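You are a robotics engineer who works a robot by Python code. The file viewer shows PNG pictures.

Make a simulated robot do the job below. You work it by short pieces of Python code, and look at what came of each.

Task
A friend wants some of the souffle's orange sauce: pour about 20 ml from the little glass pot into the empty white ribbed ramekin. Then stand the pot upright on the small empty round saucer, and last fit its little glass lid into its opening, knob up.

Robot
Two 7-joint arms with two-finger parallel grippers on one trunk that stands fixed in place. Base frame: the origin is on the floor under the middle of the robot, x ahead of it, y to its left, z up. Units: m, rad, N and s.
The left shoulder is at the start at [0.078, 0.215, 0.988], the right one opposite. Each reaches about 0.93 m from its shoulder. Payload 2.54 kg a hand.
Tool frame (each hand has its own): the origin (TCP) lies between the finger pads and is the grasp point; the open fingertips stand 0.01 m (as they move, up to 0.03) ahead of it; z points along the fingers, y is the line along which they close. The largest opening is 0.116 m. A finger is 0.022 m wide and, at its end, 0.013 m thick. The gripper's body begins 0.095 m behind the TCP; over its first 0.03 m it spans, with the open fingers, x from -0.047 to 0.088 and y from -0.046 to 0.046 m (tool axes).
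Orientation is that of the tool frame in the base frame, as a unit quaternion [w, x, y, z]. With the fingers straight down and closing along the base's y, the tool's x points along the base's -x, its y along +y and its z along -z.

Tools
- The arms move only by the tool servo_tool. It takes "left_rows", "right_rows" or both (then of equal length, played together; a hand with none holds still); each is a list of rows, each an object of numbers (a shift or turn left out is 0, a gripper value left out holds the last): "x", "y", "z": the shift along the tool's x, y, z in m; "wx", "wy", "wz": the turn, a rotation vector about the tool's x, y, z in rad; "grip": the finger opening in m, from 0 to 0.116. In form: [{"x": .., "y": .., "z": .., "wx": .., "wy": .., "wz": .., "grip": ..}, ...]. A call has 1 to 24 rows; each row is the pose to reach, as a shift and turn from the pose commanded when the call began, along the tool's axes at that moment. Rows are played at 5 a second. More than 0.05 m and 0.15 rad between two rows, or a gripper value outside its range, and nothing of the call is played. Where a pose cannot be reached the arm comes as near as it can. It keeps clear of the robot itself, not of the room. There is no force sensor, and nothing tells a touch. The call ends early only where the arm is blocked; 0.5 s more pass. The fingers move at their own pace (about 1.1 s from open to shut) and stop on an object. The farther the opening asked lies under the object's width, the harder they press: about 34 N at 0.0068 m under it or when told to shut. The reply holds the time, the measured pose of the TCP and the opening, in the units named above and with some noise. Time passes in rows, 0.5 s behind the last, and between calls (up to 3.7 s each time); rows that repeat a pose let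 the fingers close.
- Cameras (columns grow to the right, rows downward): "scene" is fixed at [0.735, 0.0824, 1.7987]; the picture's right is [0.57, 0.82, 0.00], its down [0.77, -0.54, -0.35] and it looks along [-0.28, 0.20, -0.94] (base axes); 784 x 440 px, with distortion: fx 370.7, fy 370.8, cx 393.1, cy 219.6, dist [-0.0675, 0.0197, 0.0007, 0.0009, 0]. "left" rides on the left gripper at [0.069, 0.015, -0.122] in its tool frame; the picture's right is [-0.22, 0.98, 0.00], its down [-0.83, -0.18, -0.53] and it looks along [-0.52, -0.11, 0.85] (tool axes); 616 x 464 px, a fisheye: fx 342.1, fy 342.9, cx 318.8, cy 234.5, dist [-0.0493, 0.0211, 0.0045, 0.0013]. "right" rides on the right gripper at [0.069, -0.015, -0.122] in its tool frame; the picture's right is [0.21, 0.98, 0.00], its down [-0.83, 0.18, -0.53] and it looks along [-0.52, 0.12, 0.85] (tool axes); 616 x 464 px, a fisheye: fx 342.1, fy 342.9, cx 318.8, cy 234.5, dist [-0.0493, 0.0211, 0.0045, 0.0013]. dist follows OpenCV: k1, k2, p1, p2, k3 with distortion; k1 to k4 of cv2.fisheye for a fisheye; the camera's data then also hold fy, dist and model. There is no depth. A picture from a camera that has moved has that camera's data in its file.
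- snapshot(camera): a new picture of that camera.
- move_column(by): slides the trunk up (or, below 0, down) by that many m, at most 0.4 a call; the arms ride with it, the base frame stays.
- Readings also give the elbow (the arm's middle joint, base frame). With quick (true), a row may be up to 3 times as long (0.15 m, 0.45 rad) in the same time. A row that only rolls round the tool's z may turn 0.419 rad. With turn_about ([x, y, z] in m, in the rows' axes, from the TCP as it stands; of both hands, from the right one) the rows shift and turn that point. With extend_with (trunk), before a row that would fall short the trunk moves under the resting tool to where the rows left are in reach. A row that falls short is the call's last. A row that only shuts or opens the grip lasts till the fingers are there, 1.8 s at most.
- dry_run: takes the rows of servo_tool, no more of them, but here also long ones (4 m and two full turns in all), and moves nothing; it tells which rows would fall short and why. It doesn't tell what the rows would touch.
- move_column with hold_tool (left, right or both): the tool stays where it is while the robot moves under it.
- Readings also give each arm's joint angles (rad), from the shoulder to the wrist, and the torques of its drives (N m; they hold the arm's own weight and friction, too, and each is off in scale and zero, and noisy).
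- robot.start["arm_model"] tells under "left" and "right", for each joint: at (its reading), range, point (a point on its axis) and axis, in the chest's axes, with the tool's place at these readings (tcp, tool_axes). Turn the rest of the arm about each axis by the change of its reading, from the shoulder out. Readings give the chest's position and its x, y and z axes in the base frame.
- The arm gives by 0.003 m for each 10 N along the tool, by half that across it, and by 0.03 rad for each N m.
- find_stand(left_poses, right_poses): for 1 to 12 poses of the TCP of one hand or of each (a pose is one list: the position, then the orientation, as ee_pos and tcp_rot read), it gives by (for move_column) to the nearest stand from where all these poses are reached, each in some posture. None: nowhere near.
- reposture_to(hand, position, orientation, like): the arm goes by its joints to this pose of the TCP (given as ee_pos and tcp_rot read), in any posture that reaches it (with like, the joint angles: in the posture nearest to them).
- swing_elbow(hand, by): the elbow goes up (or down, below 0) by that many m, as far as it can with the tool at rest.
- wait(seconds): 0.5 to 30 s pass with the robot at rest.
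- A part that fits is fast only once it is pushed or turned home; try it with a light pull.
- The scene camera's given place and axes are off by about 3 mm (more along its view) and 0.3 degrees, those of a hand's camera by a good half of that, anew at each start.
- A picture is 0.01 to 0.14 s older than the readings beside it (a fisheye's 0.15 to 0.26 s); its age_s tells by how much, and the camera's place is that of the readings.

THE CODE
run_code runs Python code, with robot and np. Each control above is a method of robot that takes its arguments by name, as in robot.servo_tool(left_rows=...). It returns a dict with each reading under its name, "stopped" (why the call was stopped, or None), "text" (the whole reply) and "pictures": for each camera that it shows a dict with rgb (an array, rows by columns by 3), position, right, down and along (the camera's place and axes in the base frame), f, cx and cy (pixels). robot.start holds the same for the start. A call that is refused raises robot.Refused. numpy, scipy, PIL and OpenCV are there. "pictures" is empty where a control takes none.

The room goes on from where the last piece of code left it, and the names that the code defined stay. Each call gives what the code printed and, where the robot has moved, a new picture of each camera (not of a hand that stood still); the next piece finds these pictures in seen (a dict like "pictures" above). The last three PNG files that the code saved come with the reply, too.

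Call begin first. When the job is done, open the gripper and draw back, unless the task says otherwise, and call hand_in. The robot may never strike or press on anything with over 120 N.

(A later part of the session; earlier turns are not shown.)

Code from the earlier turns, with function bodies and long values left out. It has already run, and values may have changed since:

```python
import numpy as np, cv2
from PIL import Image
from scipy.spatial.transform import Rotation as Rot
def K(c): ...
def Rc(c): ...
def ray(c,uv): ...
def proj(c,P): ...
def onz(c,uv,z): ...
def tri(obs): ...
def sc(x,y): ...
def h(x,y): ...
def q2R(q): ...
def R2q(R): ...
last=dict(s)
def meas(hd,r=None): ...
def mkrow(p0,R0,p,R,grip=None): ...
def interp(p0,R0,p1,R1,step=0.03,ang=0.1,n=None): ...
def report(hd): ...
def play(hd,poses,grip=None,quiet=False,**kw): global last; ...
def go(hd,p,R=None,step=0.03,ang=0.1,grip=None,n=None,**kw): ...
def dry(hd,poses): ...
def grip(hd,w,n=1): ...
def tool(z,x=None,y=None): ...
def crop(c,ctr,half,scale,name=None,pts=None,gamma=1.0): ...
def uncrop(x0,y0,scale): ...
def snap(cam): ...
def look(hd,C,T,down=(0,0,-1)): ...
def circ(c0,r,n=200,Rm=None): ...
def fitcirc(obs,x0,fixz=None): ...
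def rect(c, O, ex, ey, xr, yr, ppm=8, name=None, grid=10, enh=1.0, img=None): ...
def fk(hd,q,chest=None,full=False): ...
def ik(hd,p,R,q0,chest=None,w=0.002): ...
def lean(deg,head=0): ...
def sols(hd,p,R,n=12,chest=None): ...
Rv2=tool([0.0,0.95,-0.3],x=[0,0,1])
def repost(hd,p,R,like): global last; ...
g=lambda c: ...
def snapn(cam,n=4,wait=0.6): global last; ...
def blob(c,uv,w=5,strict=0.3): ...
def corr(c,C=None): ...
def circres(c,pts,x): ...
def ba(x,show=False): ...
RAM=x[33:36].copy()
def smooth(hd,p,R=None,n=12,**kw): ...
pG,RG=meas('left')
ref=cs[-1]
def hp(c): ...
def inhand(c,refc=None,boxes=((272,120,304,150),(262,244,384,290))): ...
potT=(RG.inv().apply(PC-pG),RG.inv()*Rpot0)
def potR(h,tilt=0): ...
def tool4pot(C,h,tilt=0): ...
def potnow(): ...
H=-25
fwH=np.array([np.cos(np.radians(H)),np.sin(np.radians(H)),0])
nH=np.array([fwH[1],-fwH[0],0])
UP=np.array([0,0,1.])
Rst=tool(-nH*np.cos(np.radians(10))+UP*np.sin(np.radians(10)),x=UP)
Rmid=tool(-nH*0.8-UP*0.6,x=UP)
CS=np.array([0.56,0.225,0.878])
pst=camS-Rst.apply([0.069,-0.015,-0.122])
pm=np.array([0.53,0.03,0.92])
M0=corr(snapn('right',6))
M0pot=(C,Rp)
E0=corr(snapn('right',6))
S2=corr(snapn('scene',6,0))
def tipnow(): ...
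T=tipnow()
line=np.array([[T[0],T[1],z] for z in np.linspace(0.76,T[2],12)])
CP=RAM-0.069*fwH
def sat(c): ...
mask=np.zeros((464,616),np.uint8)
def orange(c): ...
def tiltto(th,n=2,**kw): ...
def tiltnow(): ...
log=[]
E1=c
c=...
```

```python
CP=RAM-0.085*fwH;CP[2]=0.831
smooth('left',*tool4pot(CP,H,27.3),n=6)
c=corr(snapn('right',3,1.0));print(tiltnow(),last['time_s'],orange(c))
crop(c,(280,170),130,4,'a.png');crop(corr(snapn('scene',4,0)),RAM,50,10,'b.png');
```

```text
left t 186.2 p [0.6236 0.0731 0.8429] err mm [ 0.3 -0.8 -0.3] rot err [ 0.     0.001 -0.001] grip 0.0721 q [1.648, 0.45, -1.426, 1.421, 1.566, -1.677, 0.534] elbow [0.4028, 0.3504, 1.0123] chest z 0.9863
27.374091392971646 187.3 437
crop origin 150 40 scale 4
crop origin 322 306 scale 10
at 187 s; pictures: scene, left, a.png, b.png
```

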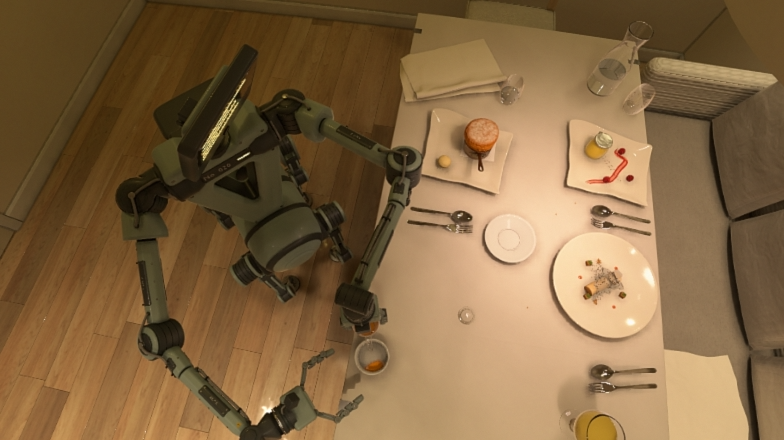

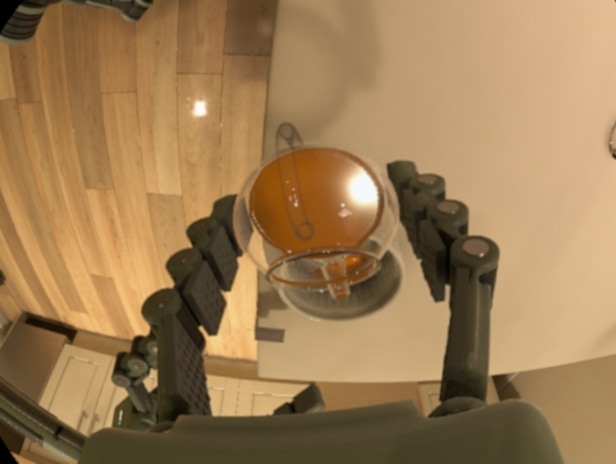

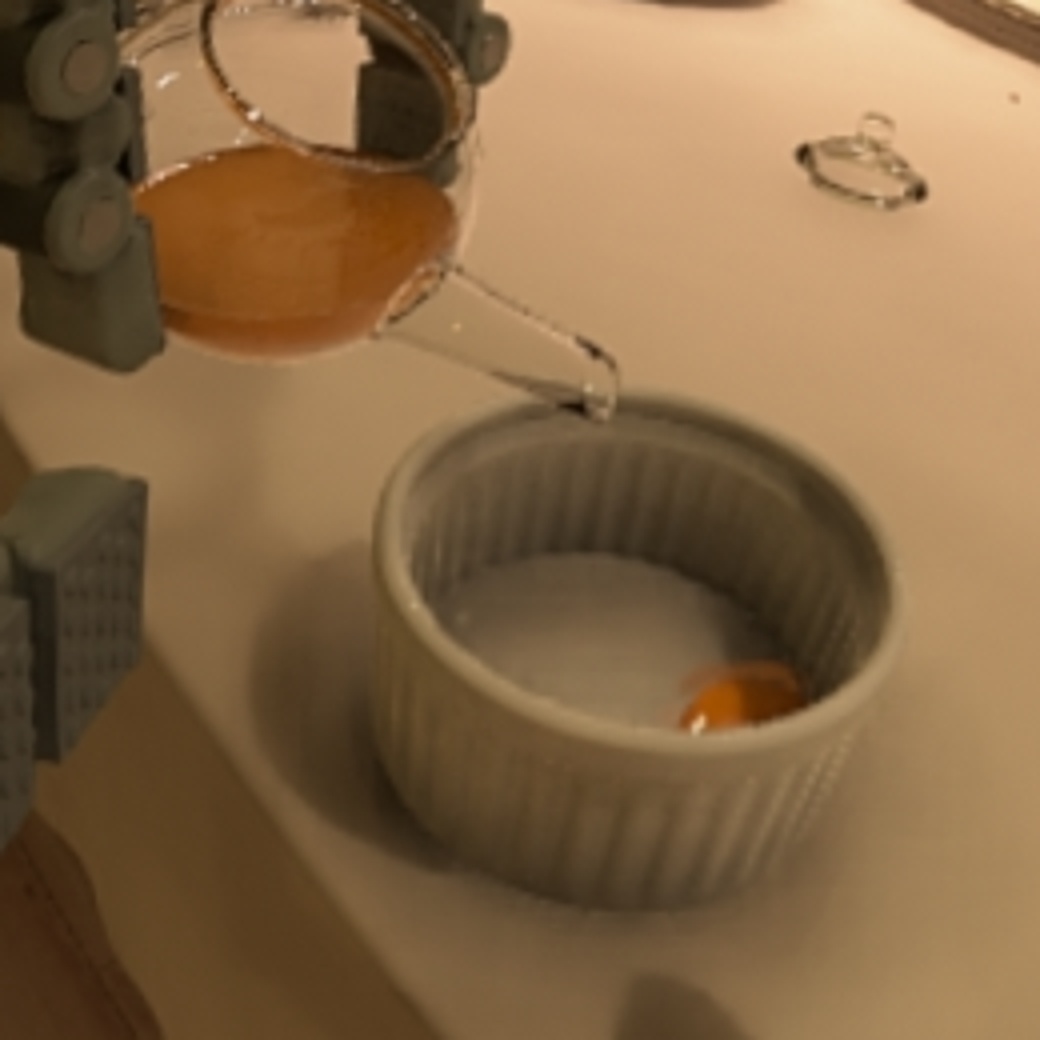

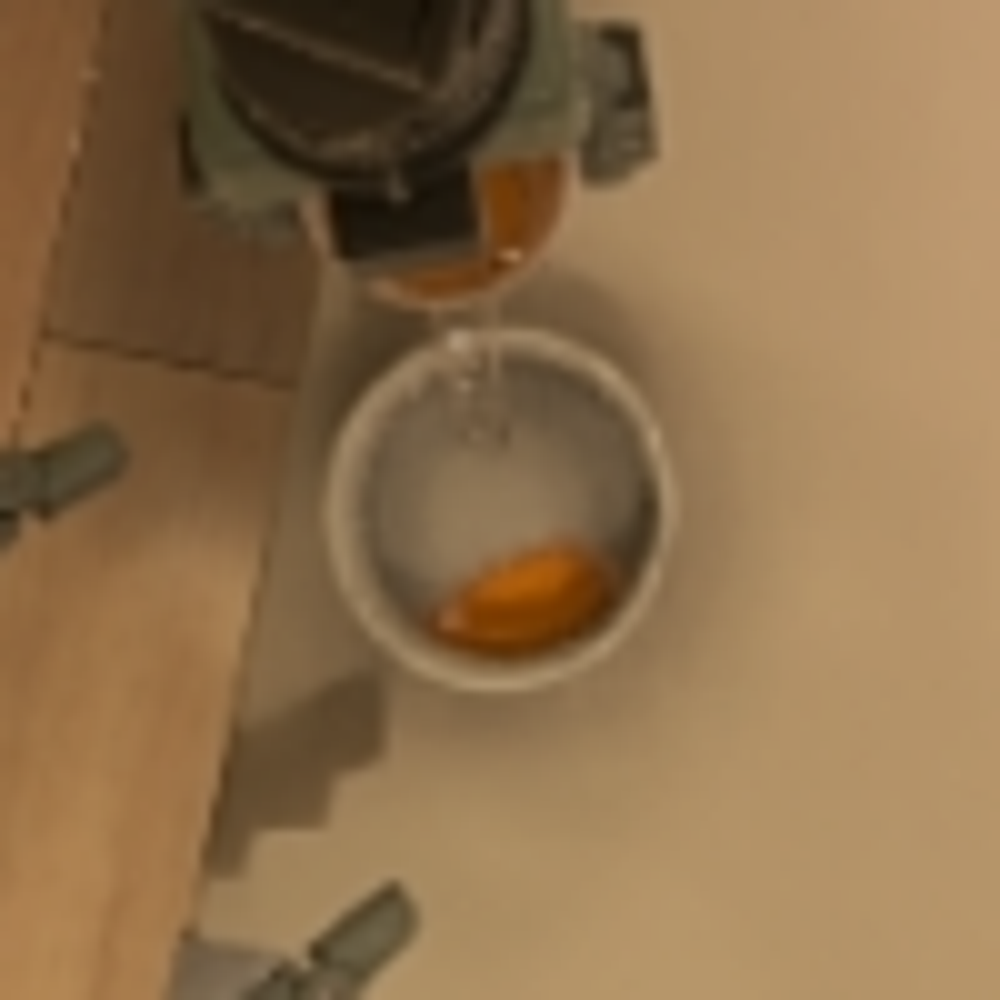

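```python
C0,Rp0=M0pot
f_=M0['rgb'].astype(np.float32);sm=np.clip((f_[...,0]-f_[...,1])/(f_[...,0]+f_[...,1]+8)*255*2.8,0,255).astype(np.uint8)
a=rect(M0,C0,fwH,UP,(-42,42),(-28,6),14,grid=5)
b=rect(M0,C0,fwH,UP,(-42,42),(-28,6),14,grid=5,img=np.dstack([sm]*3))
Image.fromarray(np.vstack([a,b])).save('a.png')
print(M0['position']-C0)
```

```text
[-0.081  -0.1971 -0.0121]
at 187 s; pictures: a.png
```

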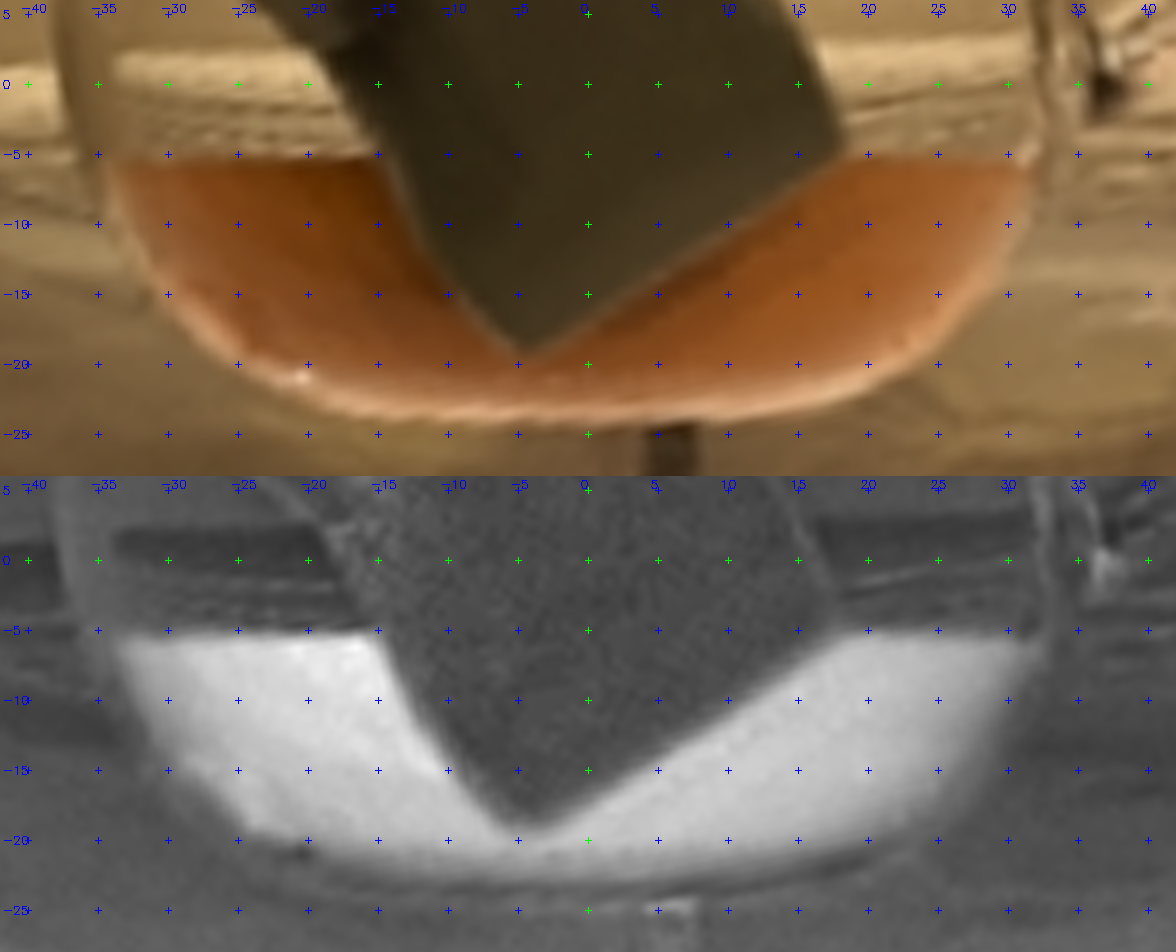

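```python
from scipy.interpolate import PchipInterpolator as PI
from scipy.optimize import brentq
prof=PI([-21.9,-21.3,-20,-18,-15,-10,-6,0,4,10,15,20,25,28],[15,18.7,22.4,25.5,28.2,31.0,32.6,34.2,34.5,33.8,32,28.8,24,21])
zz=np.arange(-21.85,28,0.1);rr=prof(zz)
def vol(th,lev):
    t=np.radians(th)
    if abs(t)<1e-4: return float((np.pi*rr**2*np.clip((lev-zz)/0.1+0.5,0,1)).sum()*0.1/1000)
    d=np.clip((zz*np.cos(t)-lev)/np.sin(t)/rr,-1,1)   # wet where x>d*r
    return float((rr**2*(np.arccos(d)-d*np.sqrt(1-d*d))).sum()*0.1/1000)
V0=vol(0,-6.0);print(V0)
lev0=brentq(lambda l:vol(27.0,l)-V0,-25,5);print(lev0)
def lip(th): t=np.radians(th);return -70*np.sin(t)+19.5*np.cos(t)
off=lev0-lip(27.0);print(off)
for th in np.arange(27,38,1.0): print(th,round(V0-vol(th,lip(th)+off),1))
for v in(15,18,20,22,25): print(v,brentq(lambda l:vol(0,l)-(V0-v),-25,5))
```

```text
39.43938351725643
-6.550521686034977
7.854186074060123
27.0 -0.0
28.0 3.9
29.0 7.7
30.0 11.3
31.0 14.6
32.0 17.8
33.0 20.6
34.0 23.3
35.0 25.7
36.0 27.9
37.0 29.8
15 -10.754711853552813
18 -11.788699830920674
20 -12.498795648350486
22 -13.228052488076885
25 -14.364103971927294
at 187 s; pictures: none, as the robot has not moved
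```

```python
ims=[]
for th in (28.0,28.7,29.4,30.0):
    tiltto(th);c=corr(snapn('right',2,0.5));ims.append(crop(c,(280,170),100,2))
    c=corr(snapn('right',2,2.0));ims.append(crop(c,(280,170),100,2));log.append((th,tiltnow(),last['time_s'],c))
    print(th,round(tiltnow(),2),last['time_s'],orange(c))
Image.fromarray(np.vstack([np.hstack(ims[0::2]),np.hstack(ims[1::2])])).save('a.png')
crop(corr(snapn('scene',4,0)),RAM,50,10,'b.png');
```

```text
crop origin 180 70 scale 2
crop origin 180 70 scale 2
28.0 28.09 190.9 491
crop origin 180 70 scale 2
crop origin 180 70 scale 2
28.7 28.54 194.4 812
crop origin 180 70 scale 2
crop origin 180 70 scale 2
29.4 29.52 198.0 1275
crop origin 180 70 scale 2
crop origin 180 70 scale 2
30.0 29.99 201.7 1554
crop origin 322 306 scale 10
at 202 s; pictures: scene, a.png, b.png
```

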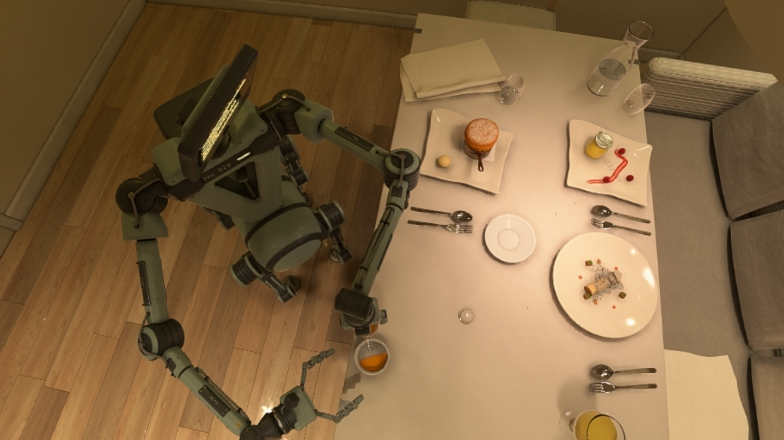

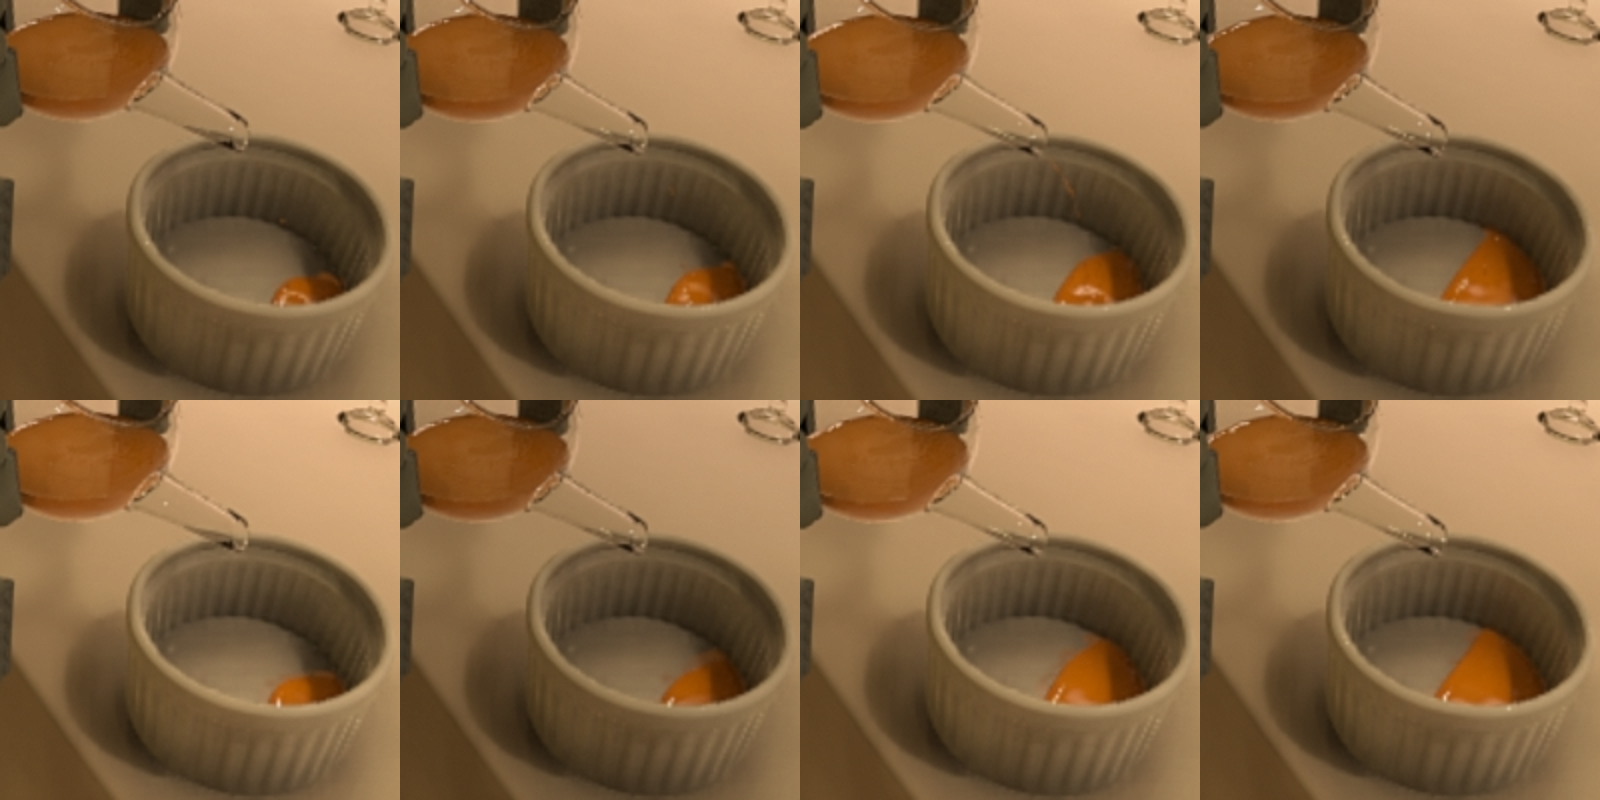

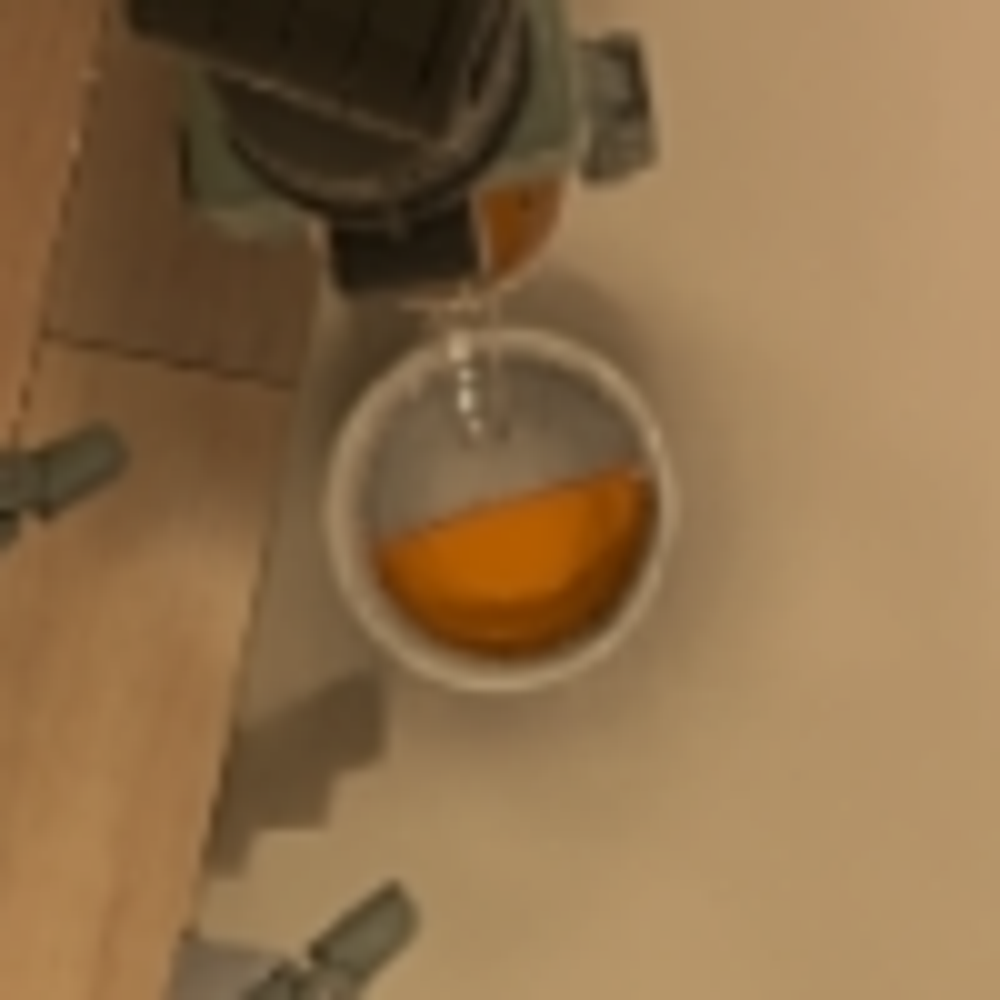

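```python
smooth('left',*tool4pot(CP+0.002*UP,H,15),n=6,quiet=True)
smooth('left',*tool4pot(CP-0.03*fwH+0.02*UP,H,0),n=10)
def potlevel(c,C,Rp,show=None):
    f=c['rgb'].astype(np.float32);o=(f[...,1]-f[...,2])/(f[...,1]+f[...,2]+8);o=cv2.GaussianBlur(o,(0,0),0.6)
    pts=[];hs=[]
    for xx in list(range(268,286,2))+list(range(322,364,2)):
        col=o[165:250,xx];top=np.median(col[10:25])
        idx=np.where(col>top*0.8)[0].max()
        lo=np.min(col[idx:idx+9]);thr=(top*0.9+lo)/2
        k=idx
        while col[k]>thr:k+=1
        y=165+k-1+(col[k-1]-thr)/(col[k-1]-col[k]);pts.append((xx,y))
        def g(hh):
            P=onz(c,np.array([xx,y]),C[2]+hh/1000);q=Rp.inv().apply(P-C)*1000
            return np.hypot(q[0],q[1])-prof(np.clip(q[2],-21.9,28)) if q[0]>0 else -30
        try: hs.append(brentq(g,-20,2))
        except Exception: hs.append(np.nan)
    hs=np.array(hs)
    if show:
        a=np.array(Image.fromarray(c['rgb'][130:260,230:400]).resize((170*4,130*4),Image.BICUBIC))
        for xx,y in pts: cv2.circle(a,(int((xx-230+.5)*4),int((y-130+.5)*4)),1,(0,0,255),-1)
        show.append(a)
    return hs
sh=[np.zeros((520,1,3),np.uint8)]
pr=np.array([0.2907,0.591,0.7979])
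h_ref=potlevel(ref,pr+RG.apply(potT[0]),RG*potT[1],sh)
cL=corr(snapn('left',4,1.5));h1=potlevel(cL,*potnow(),sh)
print(np.round(h_ref,1));print(np.round(h1,1));d=np.nanmedian(h1-h_ref);print(d,V0-vol(0,-6+d),inhand(cL))
Image.fromarray(np.hstack(sh)).save('a.png')
```

```text
left t 205.5 p [0.5907 0.0902 0.8622] err mm [-0.5  1.3  1. ] rot err [0.001 0.001 0.002] grip 0.0721 q [1.578, 0.784, -1.365, 1.988, 1.26, -1.351, 0.787] elbow [0.3415, 0.4493, 0.9915] chest z 0.986
[-8.8 -8.9 -8.8 -9.  -9.  -8.8 -8.8 -8.9 -9.  -8.1 -7.4 -7.4 -7.7 -7.6
 -7.4 -7.4 -7.5 -7.4 -7.2 -7.2 -7.2 -7.2 -7.2 -7.3 -7.5 -7.4 -8.8 -7.7
 -9.1 -7.3]
[ -9.6  -9.7  -9.8 -10.  -10.7 -10.6  -9.8  -9.7 -10.6  -9.5  -9.5  -9.5
  -9.4  -9.4  -9.5  -9.5  -9.9 -10.5 -10.5 -10.   -9.6  -9.4  -9.3  -9.3
  -9.3  -9.4  -9.3  -9.3  -9.2  -9.4]
-1.808124393515035 5.920615941612418 [(0.0, 0.4, 0.87), (-0.0, 0.1, 0.53)]
at 207 s; pictures: scene, left, a.png
```

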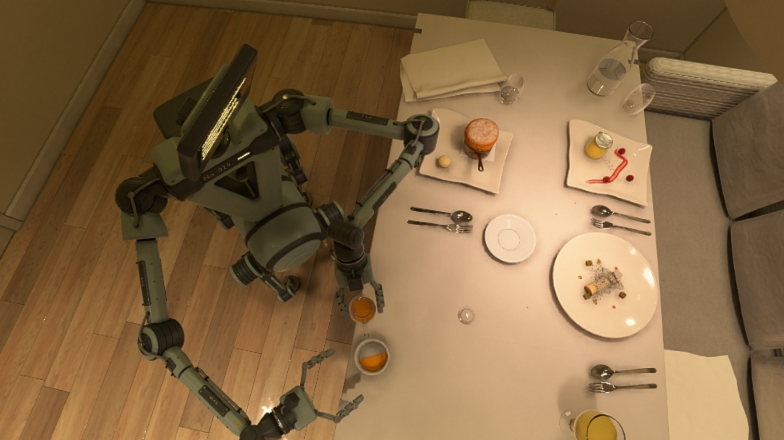

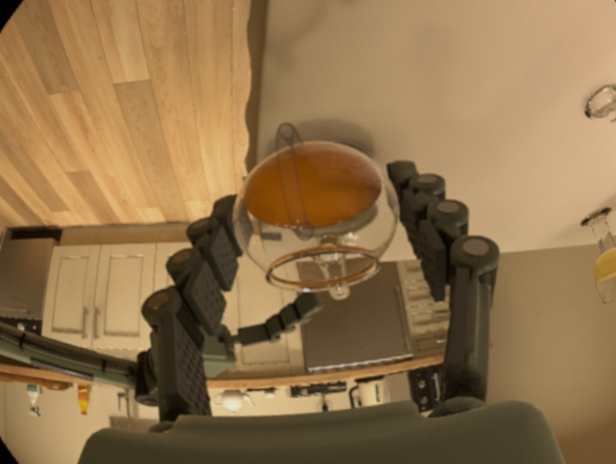

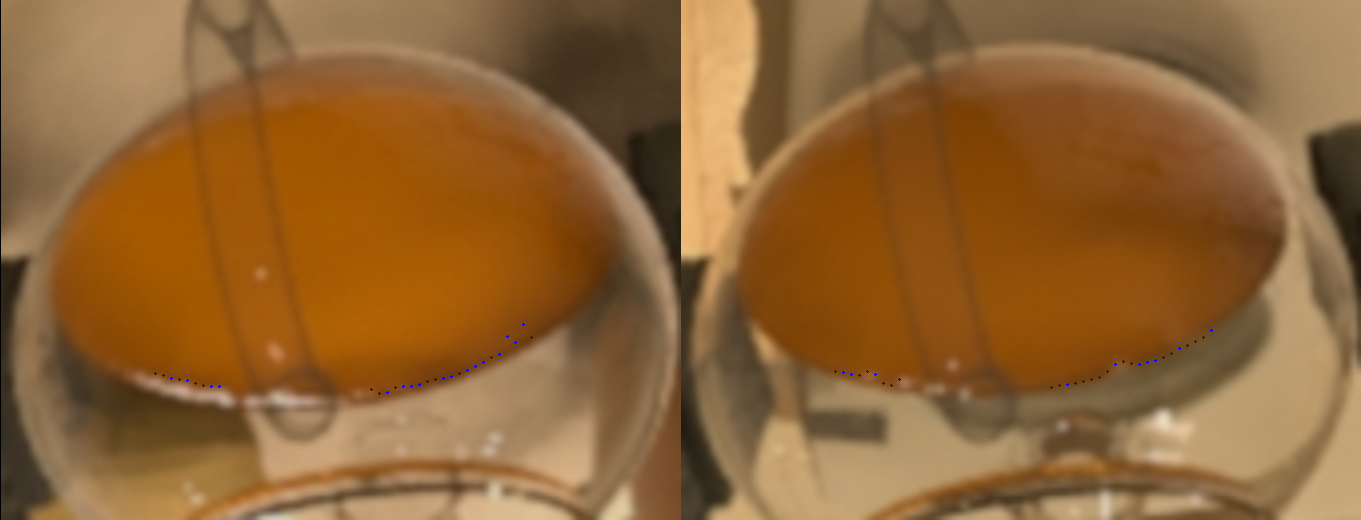

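```python
CP=RAM-0.083*fwH;CP[2]=0.832
smooth('left',*tool4pot(CP+0.002*UP,H,10),n=8,quiet=True)
smooth('left',*tool4pot(CP,H,27),n=8)
tiltto(29.5,3)
ims=[]
for th in (31,32,33,34):
    tiltto(th,3);c=corr(snapn('right',2,0.5));ims.append(crop(c,(280,170),100,2))
    c=corr(snapn('right',2,2.0));ims.append(crop(c,(280,170),100,2));log.append((th,tiltnow(),last['time_s'],c))
    print(th,round(tiltnow(),2),last['time_s'],orange(c))
Image.fromarray(np.vstack([np.hstack(ims[0::2]),np.hstack(ims[1::2])])).save('a.png')
smooth('left',*tool4pot(CP+0.002*UP,H,15),n=6,quiet=True)
smooth('left',*tool4pot(CP-0.032*fwH+0.02*UP,H,0),n=10)
sh=[];cL=corr(snapn('left',4,1.5));h2=potlevel(cL,*potnow(),sh);print(np.round(h2,1))
d=np.nanmedian(h2[9:])+7.4;print(d,V0-vol(0,-6+d),inhand(cL))
E2=corr(snapn('right',6,0));crop(E2,RAM,70,8,'b.png');Image.fromarray(sh[0]).save('c.png')
```

```text
left t 210.8 p [0.6241 0.0726 0.8445] err mm [-1.  -0.5  0.3] rot err [ 0.    -0.004 -0.003] grip 0.0721 q [1.637, 0.452, -1.41, 1.429, 1.545, -1.677, 0.538] elbow [0.4013, 0.3486, 1.0124] chest z 0.986
crop origin 180 70 scale 2
crop origin 180 70 scale 2
31 30.96 215.4 2233
crop origin 180 70 scale 2
crop origin 180 70 scale 2
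32 32.07 219.2 3275
crop origin 180 70 scale 2
crop origin 180 70 scale 2
33 33.13 223.0 4473
crop origin 180 70 scale 2
crop origin 180 70 scale 2
34 34.15 226.6 4574
left t 230.5 p [0.5912 0.0884 0.8637] err mm [-0.  -0.5  1.5] rot err [0.003 0.    0.   ] grip 0.0721 q [1.613, 0.784, -1.395, 1.984, 1.278, -1.339, 0.791] elbow [0.3399, 0.4498, 0.9946] chest z 0.9835
[-11.9 -12.  -12.2 -12.3 -12.3 -12.6 -12.5 -12.  -12.  -12.2 -12.1 -12.1
 -12.2 -12.1 -12.1 -12.1 -12.  -12.  -12.1 -12.1 -11.9 -11.9 -11.9 -12.
 -12.2 -12.  -11.9 -11.7 -11.7 -11.8]
-4.627575209878065 14.624213968696687 [(0.1, 0.5, 0.84), (0.0, 0.1, 0.51)]
crop origin 241 106 scale 8
Traceback (most recent call last):
  File "code47", line 16, in <module>
    E2=corr(snapn('right',6,0));crop(E2,RAM,70,8,'b.png');Image.fromarray(sh[0]).save('c.png')
                                                                          ~~^^^
IndexError: list index out of range
at 232 s; pictures: scene, a.png, b.png
```

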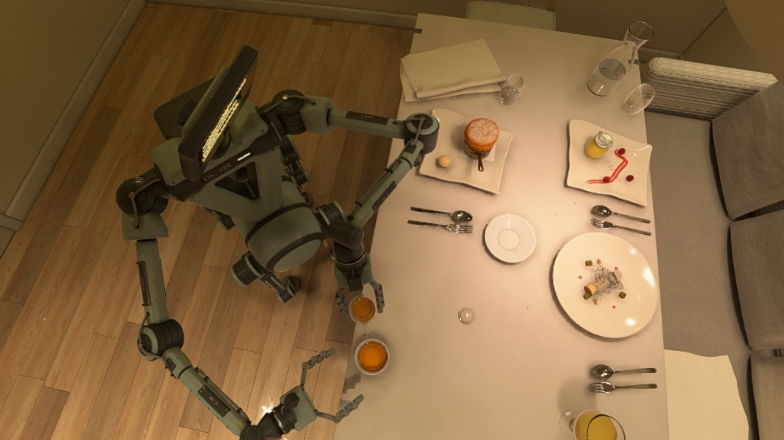

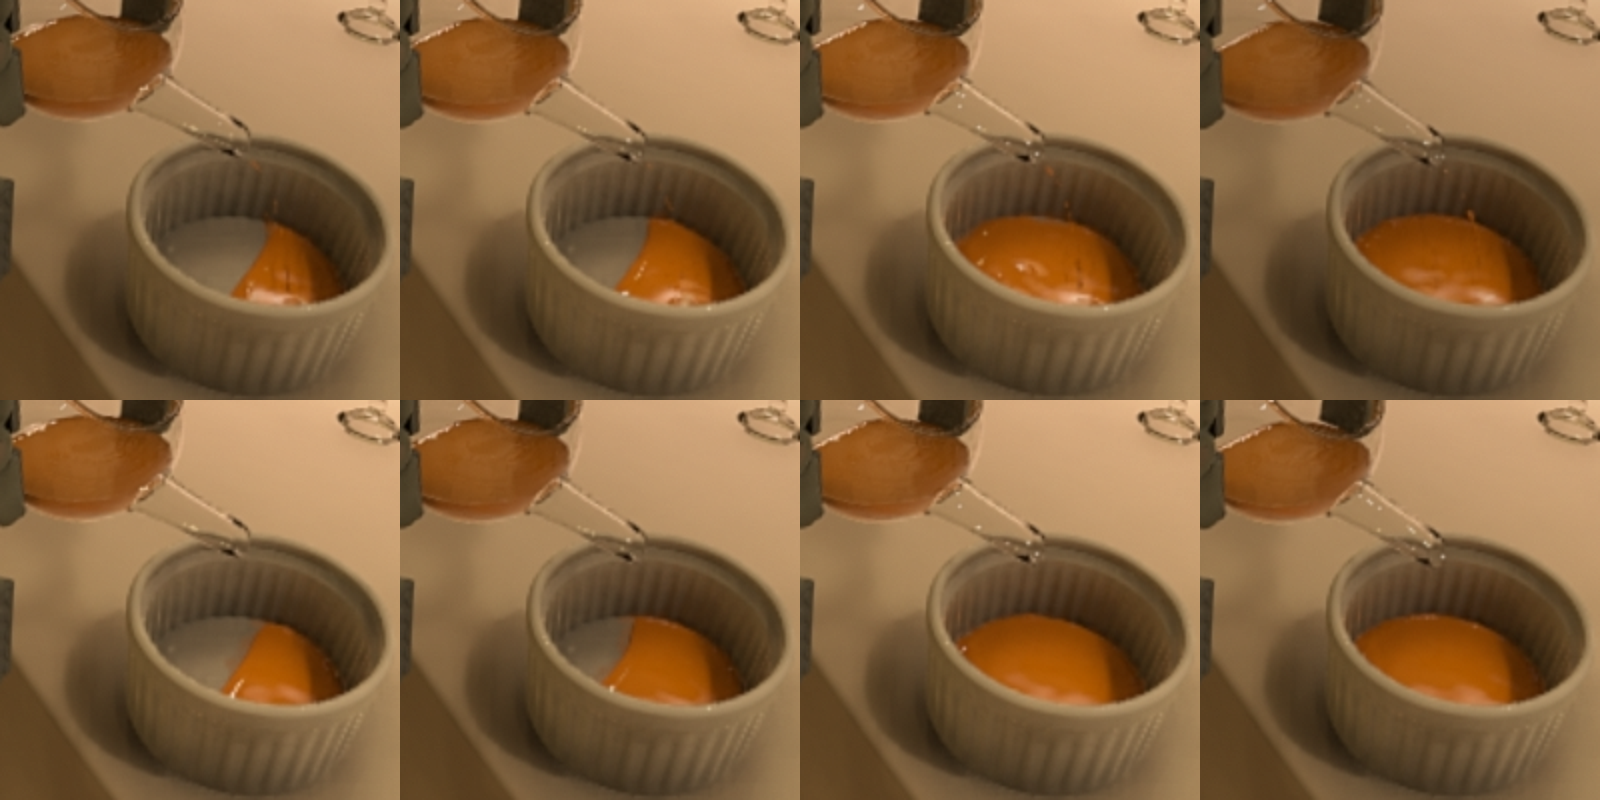

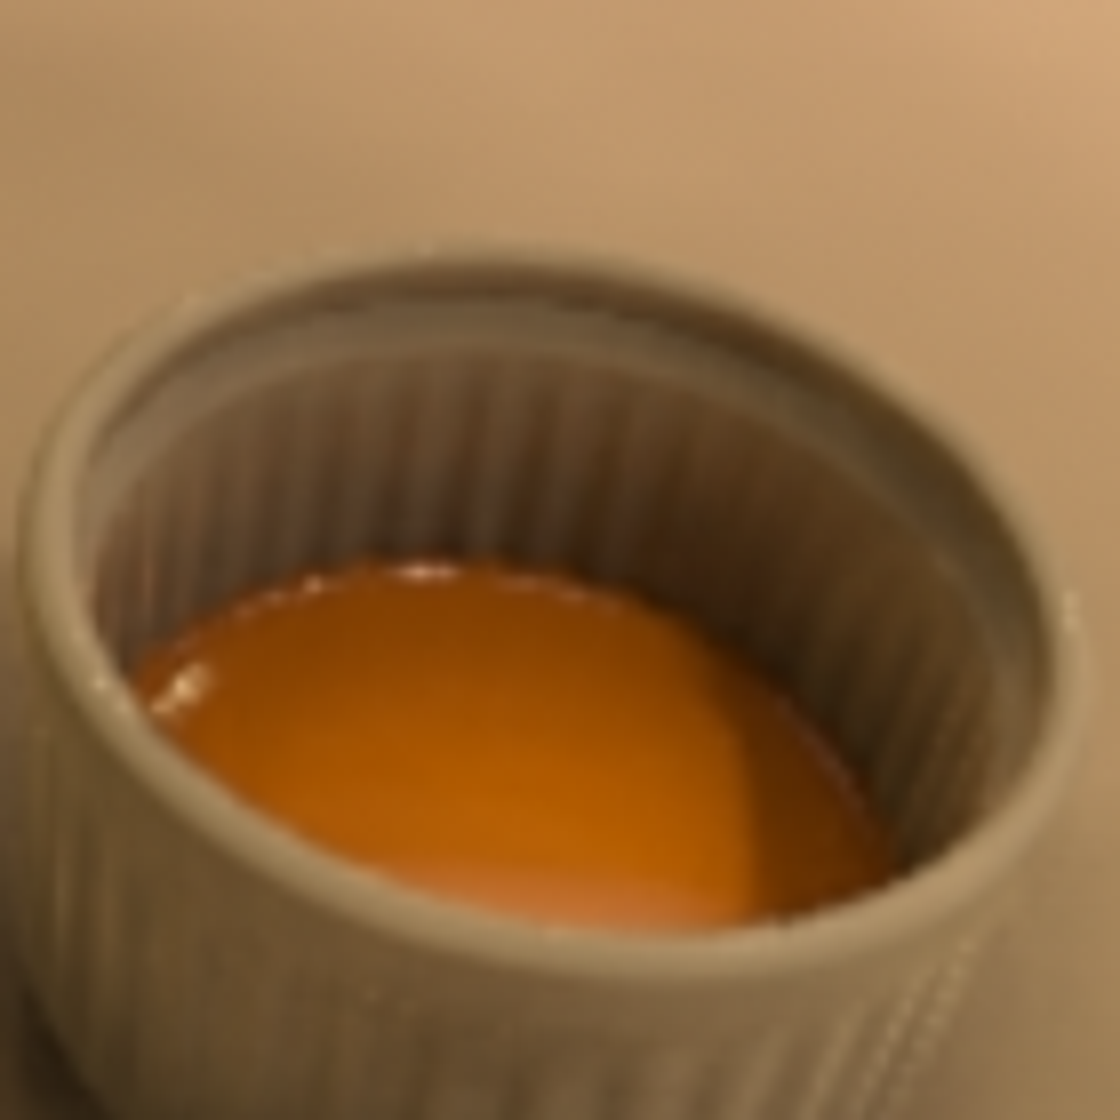

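```python
def unwrap(c,ctr,az0,span=60,z0=0.753,z1=0.775,ppm=14):
    az=np.radians(az0+np.linspace(span,-span,1100));z=np.arange(z1,z0,-0.001/ppm)
    A,Z=np.meshgrid(az,z);r=0.0381+(Z-0.7595)*0.06
    P=np.c_[(ctr[0]+r*np.cos(A)).ravel(),(ctr[1]+r*np.sin(A)).ravel(),Z.ravel()]
    uv=proj(c,P).astype(np.float32)
    return cv2.remap(c['rgb'],uv[:,0].reshape(A.shape),uv[:,1].reshape(A.shape),cv2.INTER_CUBIC),z
def showun(cs,az0=85):
    ims=[]
    for c in cs:
        a,z=unwrap(c,RAM,az0);a=np.clip(a.astype(np.float32)*1.7,0,255).astype(np.uint8).copy()
        for zz_ in range(754,775,2):
            y=int((775-zz_)*14);cv2.putText(a,str(zz_),(0,y+4),cv2.FONT_HERSHEY_SIMPLEX,0.4,(0,0,255),1)
            for xx in range(40,1100,50): cv2.circle(a,(xx,y),1,(0,0,255),-1)
        ims.append(a)
    Image.fromarray(np.vstack(ims)).save('a.png')
showun([E0,E2]);print(E0['position'],E2['position'])
for c in (E0,E2):
    a,z=unwrap(c,RAM,95,25);m=a.astype(float).mean(1)
    print(np.round(z[::7]*1000,1)[14:36]);print(np.round(m[::7,0])[14:36]);print(np.round((m[:,0]-m[:,2])[::7])[14:36])
```

```text
[ 0.6882 -0.1344  0.9389] [ 0.6883 -0.1347  0.9391]
[768.  767.5 767.  766.5 766.  765.5 765.  764.5 764.  763.5 763.  762.5
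 762.  761.5 761.  760.5 760.  759.5 759.  758.5 758.  757.5]
[69. 68. 67. 66. 66. 65. 64. 64. 63. 63. 61. 60. 58. 57. 57. 59. 65. 72.
 78. 84. 88. 91.]
[32. 32. 32. 31. 31. 31. 31. 30. 30. 29. 29. 29. 28. 28. 28. 29. 30. 32.
 34. 35. 37. 38.]
[768.  767.5 767.  766.5 766.  765.5 765.  764.5 764.  763.5 763.  762.5
 762.  761.5 761.  760.5 760.  759.5 759.  758.5 758.  757.5]
[ 69.  68.  68.  67.  66.  65.  64.  63.  63.  64.  68.  73.  83.  94.
 108. 121. 129. 129. 127. 126. 126. 127.]
[ 43.  42.  42.  41.  41.  40.  40.  41.  43.  47.  53.  60.  69.  78.
  86.  94. 101. 107. 112. 117. 121. 123.]
at 232 s; pictures: a.png
```

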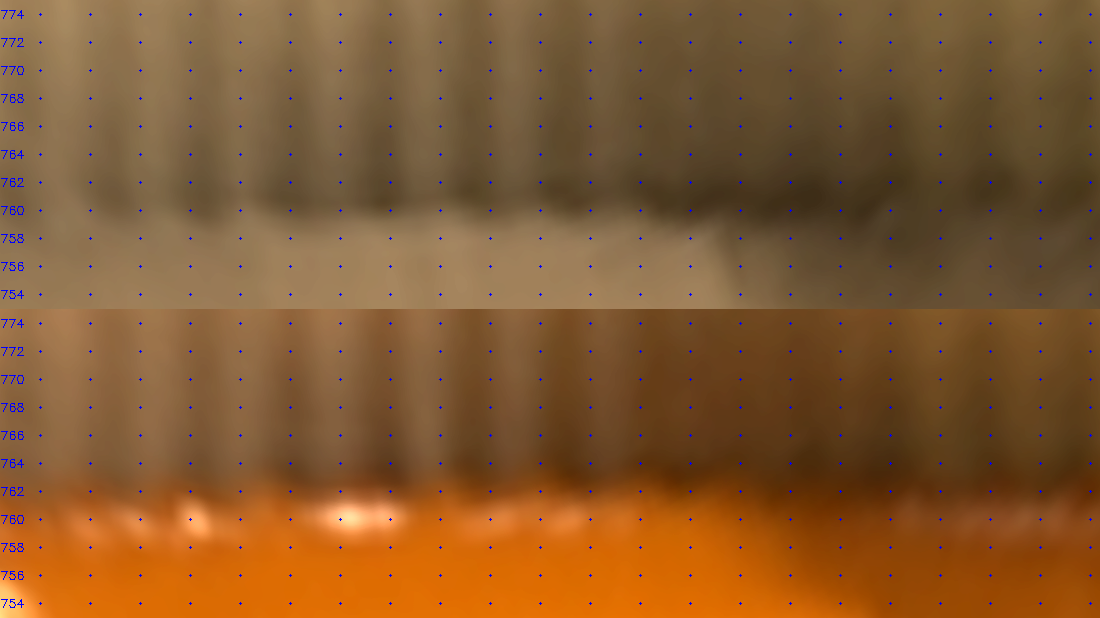

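```python
def pour(ths):
    smooth('left',*tool4pot(CP+0.002*UP,H,10),n=8,quiet=True)
    smooth('left',*tool4pot(CP,H,ths[0]-4),n=9,quiet=True)
    tiltto(ths[0]-1.5,4)
    for th in ths:
        tiltto(th,3);c=corr(snapn('right',2,2.5));log.append((th,tiltnow(),last['time_s'],c))
        print(th,round(tiltnow(),2),last['time_s'])
    smooth('left',*tool4pot(CP+0.002*UP,H,15),n=7,quiet=True)
    smooth('left',*tool4pot(CP-0.032*fwH+0.02*UP,H,0),n=10)
    sh=[np.zeros((520,1,3),np.uint8)];cL=corr(snapn('left',4,1.5));h2=potlevel(cL,*potnow(),sh);print(np.round(h2,1))
    d=np.nanmedian(h2[9:])+7.4;print(d,V0-vol(0,-6+d),inhand(cL));Image.fromarray(np.hstack(sh)).save('c.png')
    return corr(snapn('right',6,0))
E3=pour([35,35.8,36.5]);showun([E0,E2,E3])
for c in (E2,E3):
    a,z=unwrap(c,RAM,95,25);m=a.astype(float).mean(1)
    print(np.round(z[::7]*1000,1)[14:36]);print(np.round((m[:,0]-m[:,2])[::7])[14:36])
```

```text
35 34.85 240.4
35.8 35.83 244.1
36.5 36.35 247.3
left t 251.3 p [0.5913 0.0889 0.861 ] err mm [ 0.1 -0.  -1.2] rot err [-0.001  0.002  0.001] grip 0.0721 q [1.602, 0.784, -1.377, 1.983, 1.278, -1.347, 0.785] elbow [0.338, 0.449, 0.9915] chest z 0.9825
[-10.9 -11.1 -11.1 -11.4 -11.4 -11.4 -12.  -12.  -11.1 -10.9 -10.9 -10.9
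 -10.9 -10.8 -10.9 -11.  -10.9 -10.9 -10.9 -10.8 -10.7 -10.8 -10.7 -10.9
 -11.  -10.9 -10.7 -10.6 -10.5 -10.6]
-3.4661977685303036 11.12305495808359 [(0.1, 0.5, 0.85), (0.0, 0.1, 0.52)]
[768.  767.5 767.  766.5 766.  765.5 765.  764.5 764.  763.5 763.  762.5
 762.  761.5 761.  760.5 760.  759.5 759.  758.5 758.  757.5]
[ 43.  42.  42.  41.  41.  40.  40.  41.  43.  47.  53.  60.  69.  78.
  86.  94. 101. 107. 112. 117. 121. 123.]
[768.  767.5 767.  766.5 766.  765.5 765.  764.5 764.  763.5 763.  762.5
 762.  761.5 761.  760.5 760.  759.5 759.  758.5 758.  757.5]
[ 44.  43.  43.  42.  42.  42.  42.  45.  49.  54.  62.  70.  79.  87.
  94. 100. 107. 113. 118. 123. 127. 129.]
at 253 s; pictures: scene, c.png, a.png
```

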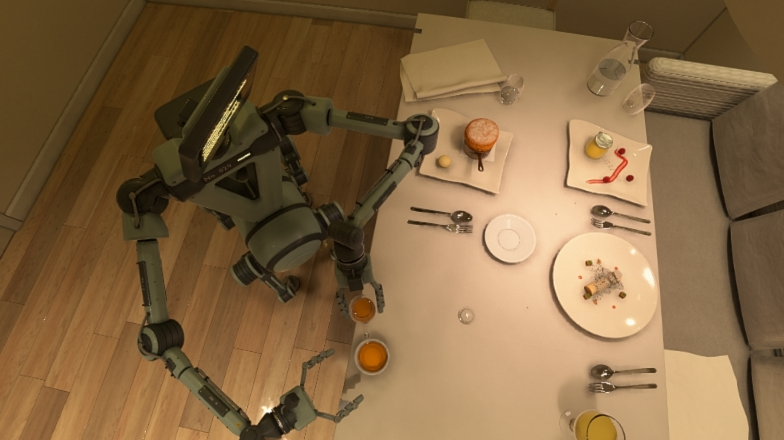

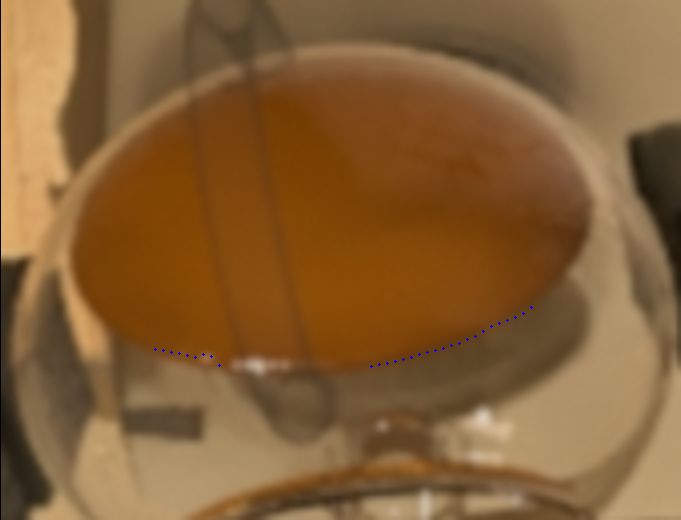

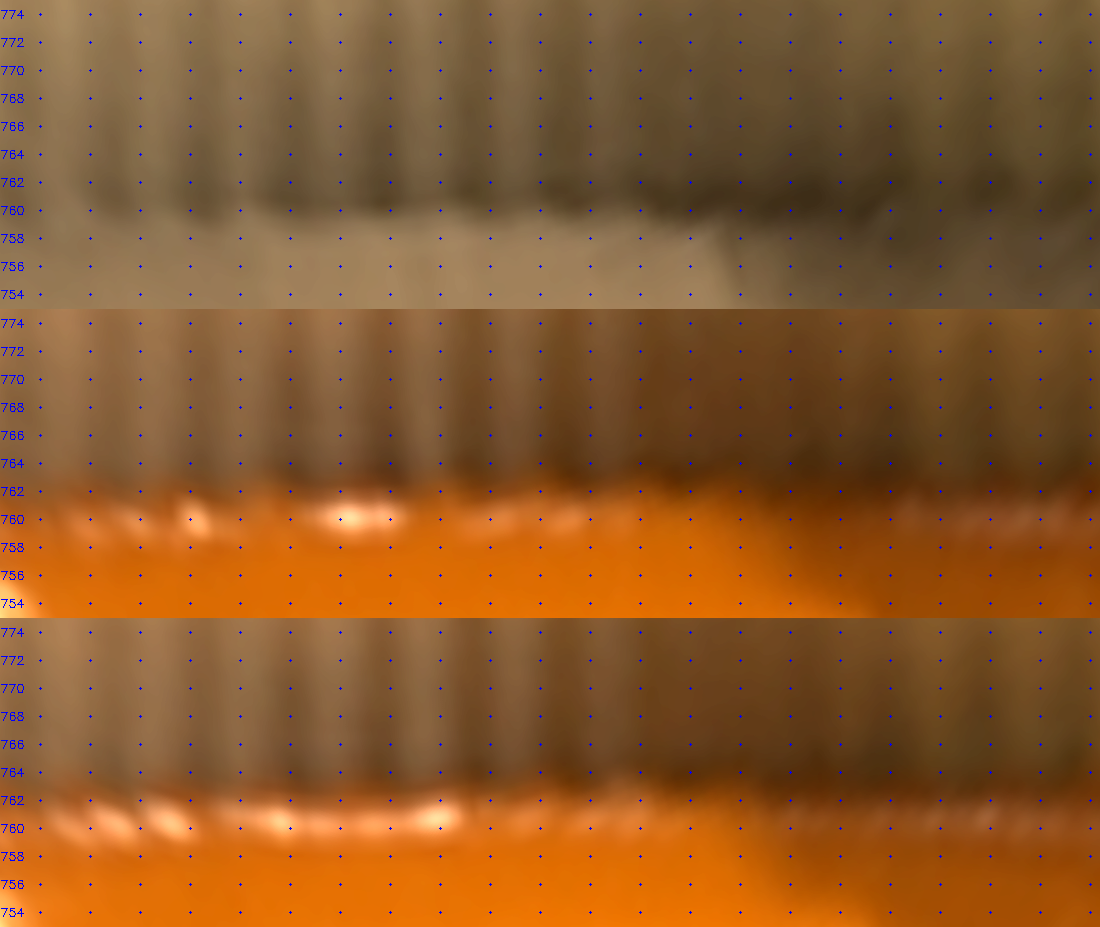

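```python
Cr=pr+RG.apply(potT[0]);Rr=RG*potT[1];Rcr=Rot.from_matrix(Rc(ref))
potInCam=(Rcr.inv().apply(Cr-ref['position']),Rcr.inv()*Rr)
def potfromcam(c):
    Rk=Rot.from_matrix(Rc(c));return c['position']+Rk.apply(potInCam[0]),Rk*potInCam[1]
cL3=corr(snapn('left',4,0))
print('tcp-based minus camera-based',potnow()[0]-potfromcam(cL3)[0])
for c in (ref,cL,cL3):
    hh=potlevel(c,*potfromcam(c));d=np.nanmedian(hh[9:24])+7.4;print(np.round(hh,1),d,V0-vol(0,-6+d))
```

```text
tcp-based minus camera-based [ 0.0006  0.0009 -0.0003]
[-8.8 -8.9 -8.8 -9.  -9.  -8.8 -8.8 -8.9 -9.  -8.1 -7.4 -7.4 -7.7 -7.6
 -7.4 -7.4 -7.5 -7.4 -7.2 -7.2 -7.2 -7.2 -7.2 -7.3 -7.5 -7.4 -8.8 -7.7
 -9.1 -7.3] 0.004638228029674174 -0.015501350705932282
[-10.9 -11.  -11.2 -11.3 -11.2 -11.5 -11.4 -10.7 -10.7 -10.4 -10.3 -10.3
 -10.3 -10.3 -10.2 -10.2 -10.1 -10.1 -10.2 -10.1 -10.   -9.9  -9.9  -9.9
 -10.1  -9.9  -9.8  -9.6  -9.5  -9.6] -2.7793986633597925 8.996289685711844
[-11.6 -11.8 -11.9 -12.1 -12.1 -12.  -12.6 -12.5 -11.7 -11.1 -11.  -11.1
 -11.1 -11.  -11.  -11.  -11.  -11.  -10.9 -10.8 -10.8 -10.7 -10.7 -10.8
 -11.  -10.7 -10.5 -10.4 -10.2 -10.4] -3.60790618633259 11.556816399016448
at 253 s; pictures: none, as the robot has not moved
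```

```python
def tostation():
    smooth('left',*tool4pot(CS,H),n=16,quiet=True)
    go('right',[0.66,-0.06,0.90],Rv2,quiet=True);go('right',pm,Rmid,quiet=True);go('right',pst+0.06*nH+0.03*UP,Rst,quiet=True);go('right',pst,Rst,step=0.015)
    M=corr(snapn('right',6,1.0));return M,potnow()
M1,M1pot=tostation()
a=rect(M0,M0pot[0],fwH,UP,(-45,75),(-28,36),10,grid=5);b=rect(M1,M1pot[0],fwH,UP,(-45,75),(-28,36),10,grid=5)
Image.fromarray(np.vstack([a,b])).save('a.png');print(M1['position']-M1pot[0],M1pot[1].as_euler('ZYX',degrees=True))
```

```text
right t 263.1 p [0.5458 0.1414 0.8218] err mm [-0.   1.2 -1.4] rot err [ 0.002 -0.001  0.001] grip 0.1159 q [0.712, 0.506, -1.121, 1.866, -2.505, -0.028, 0.22] elbow [0.2923, -0.3675, 0.7475] chest z 0.9755
[-0.0791 -0.1982 -0.0113] [-24.7761   0.0729  -0.0244]
at 264 s; pictures: scene, right, left, a.png
```

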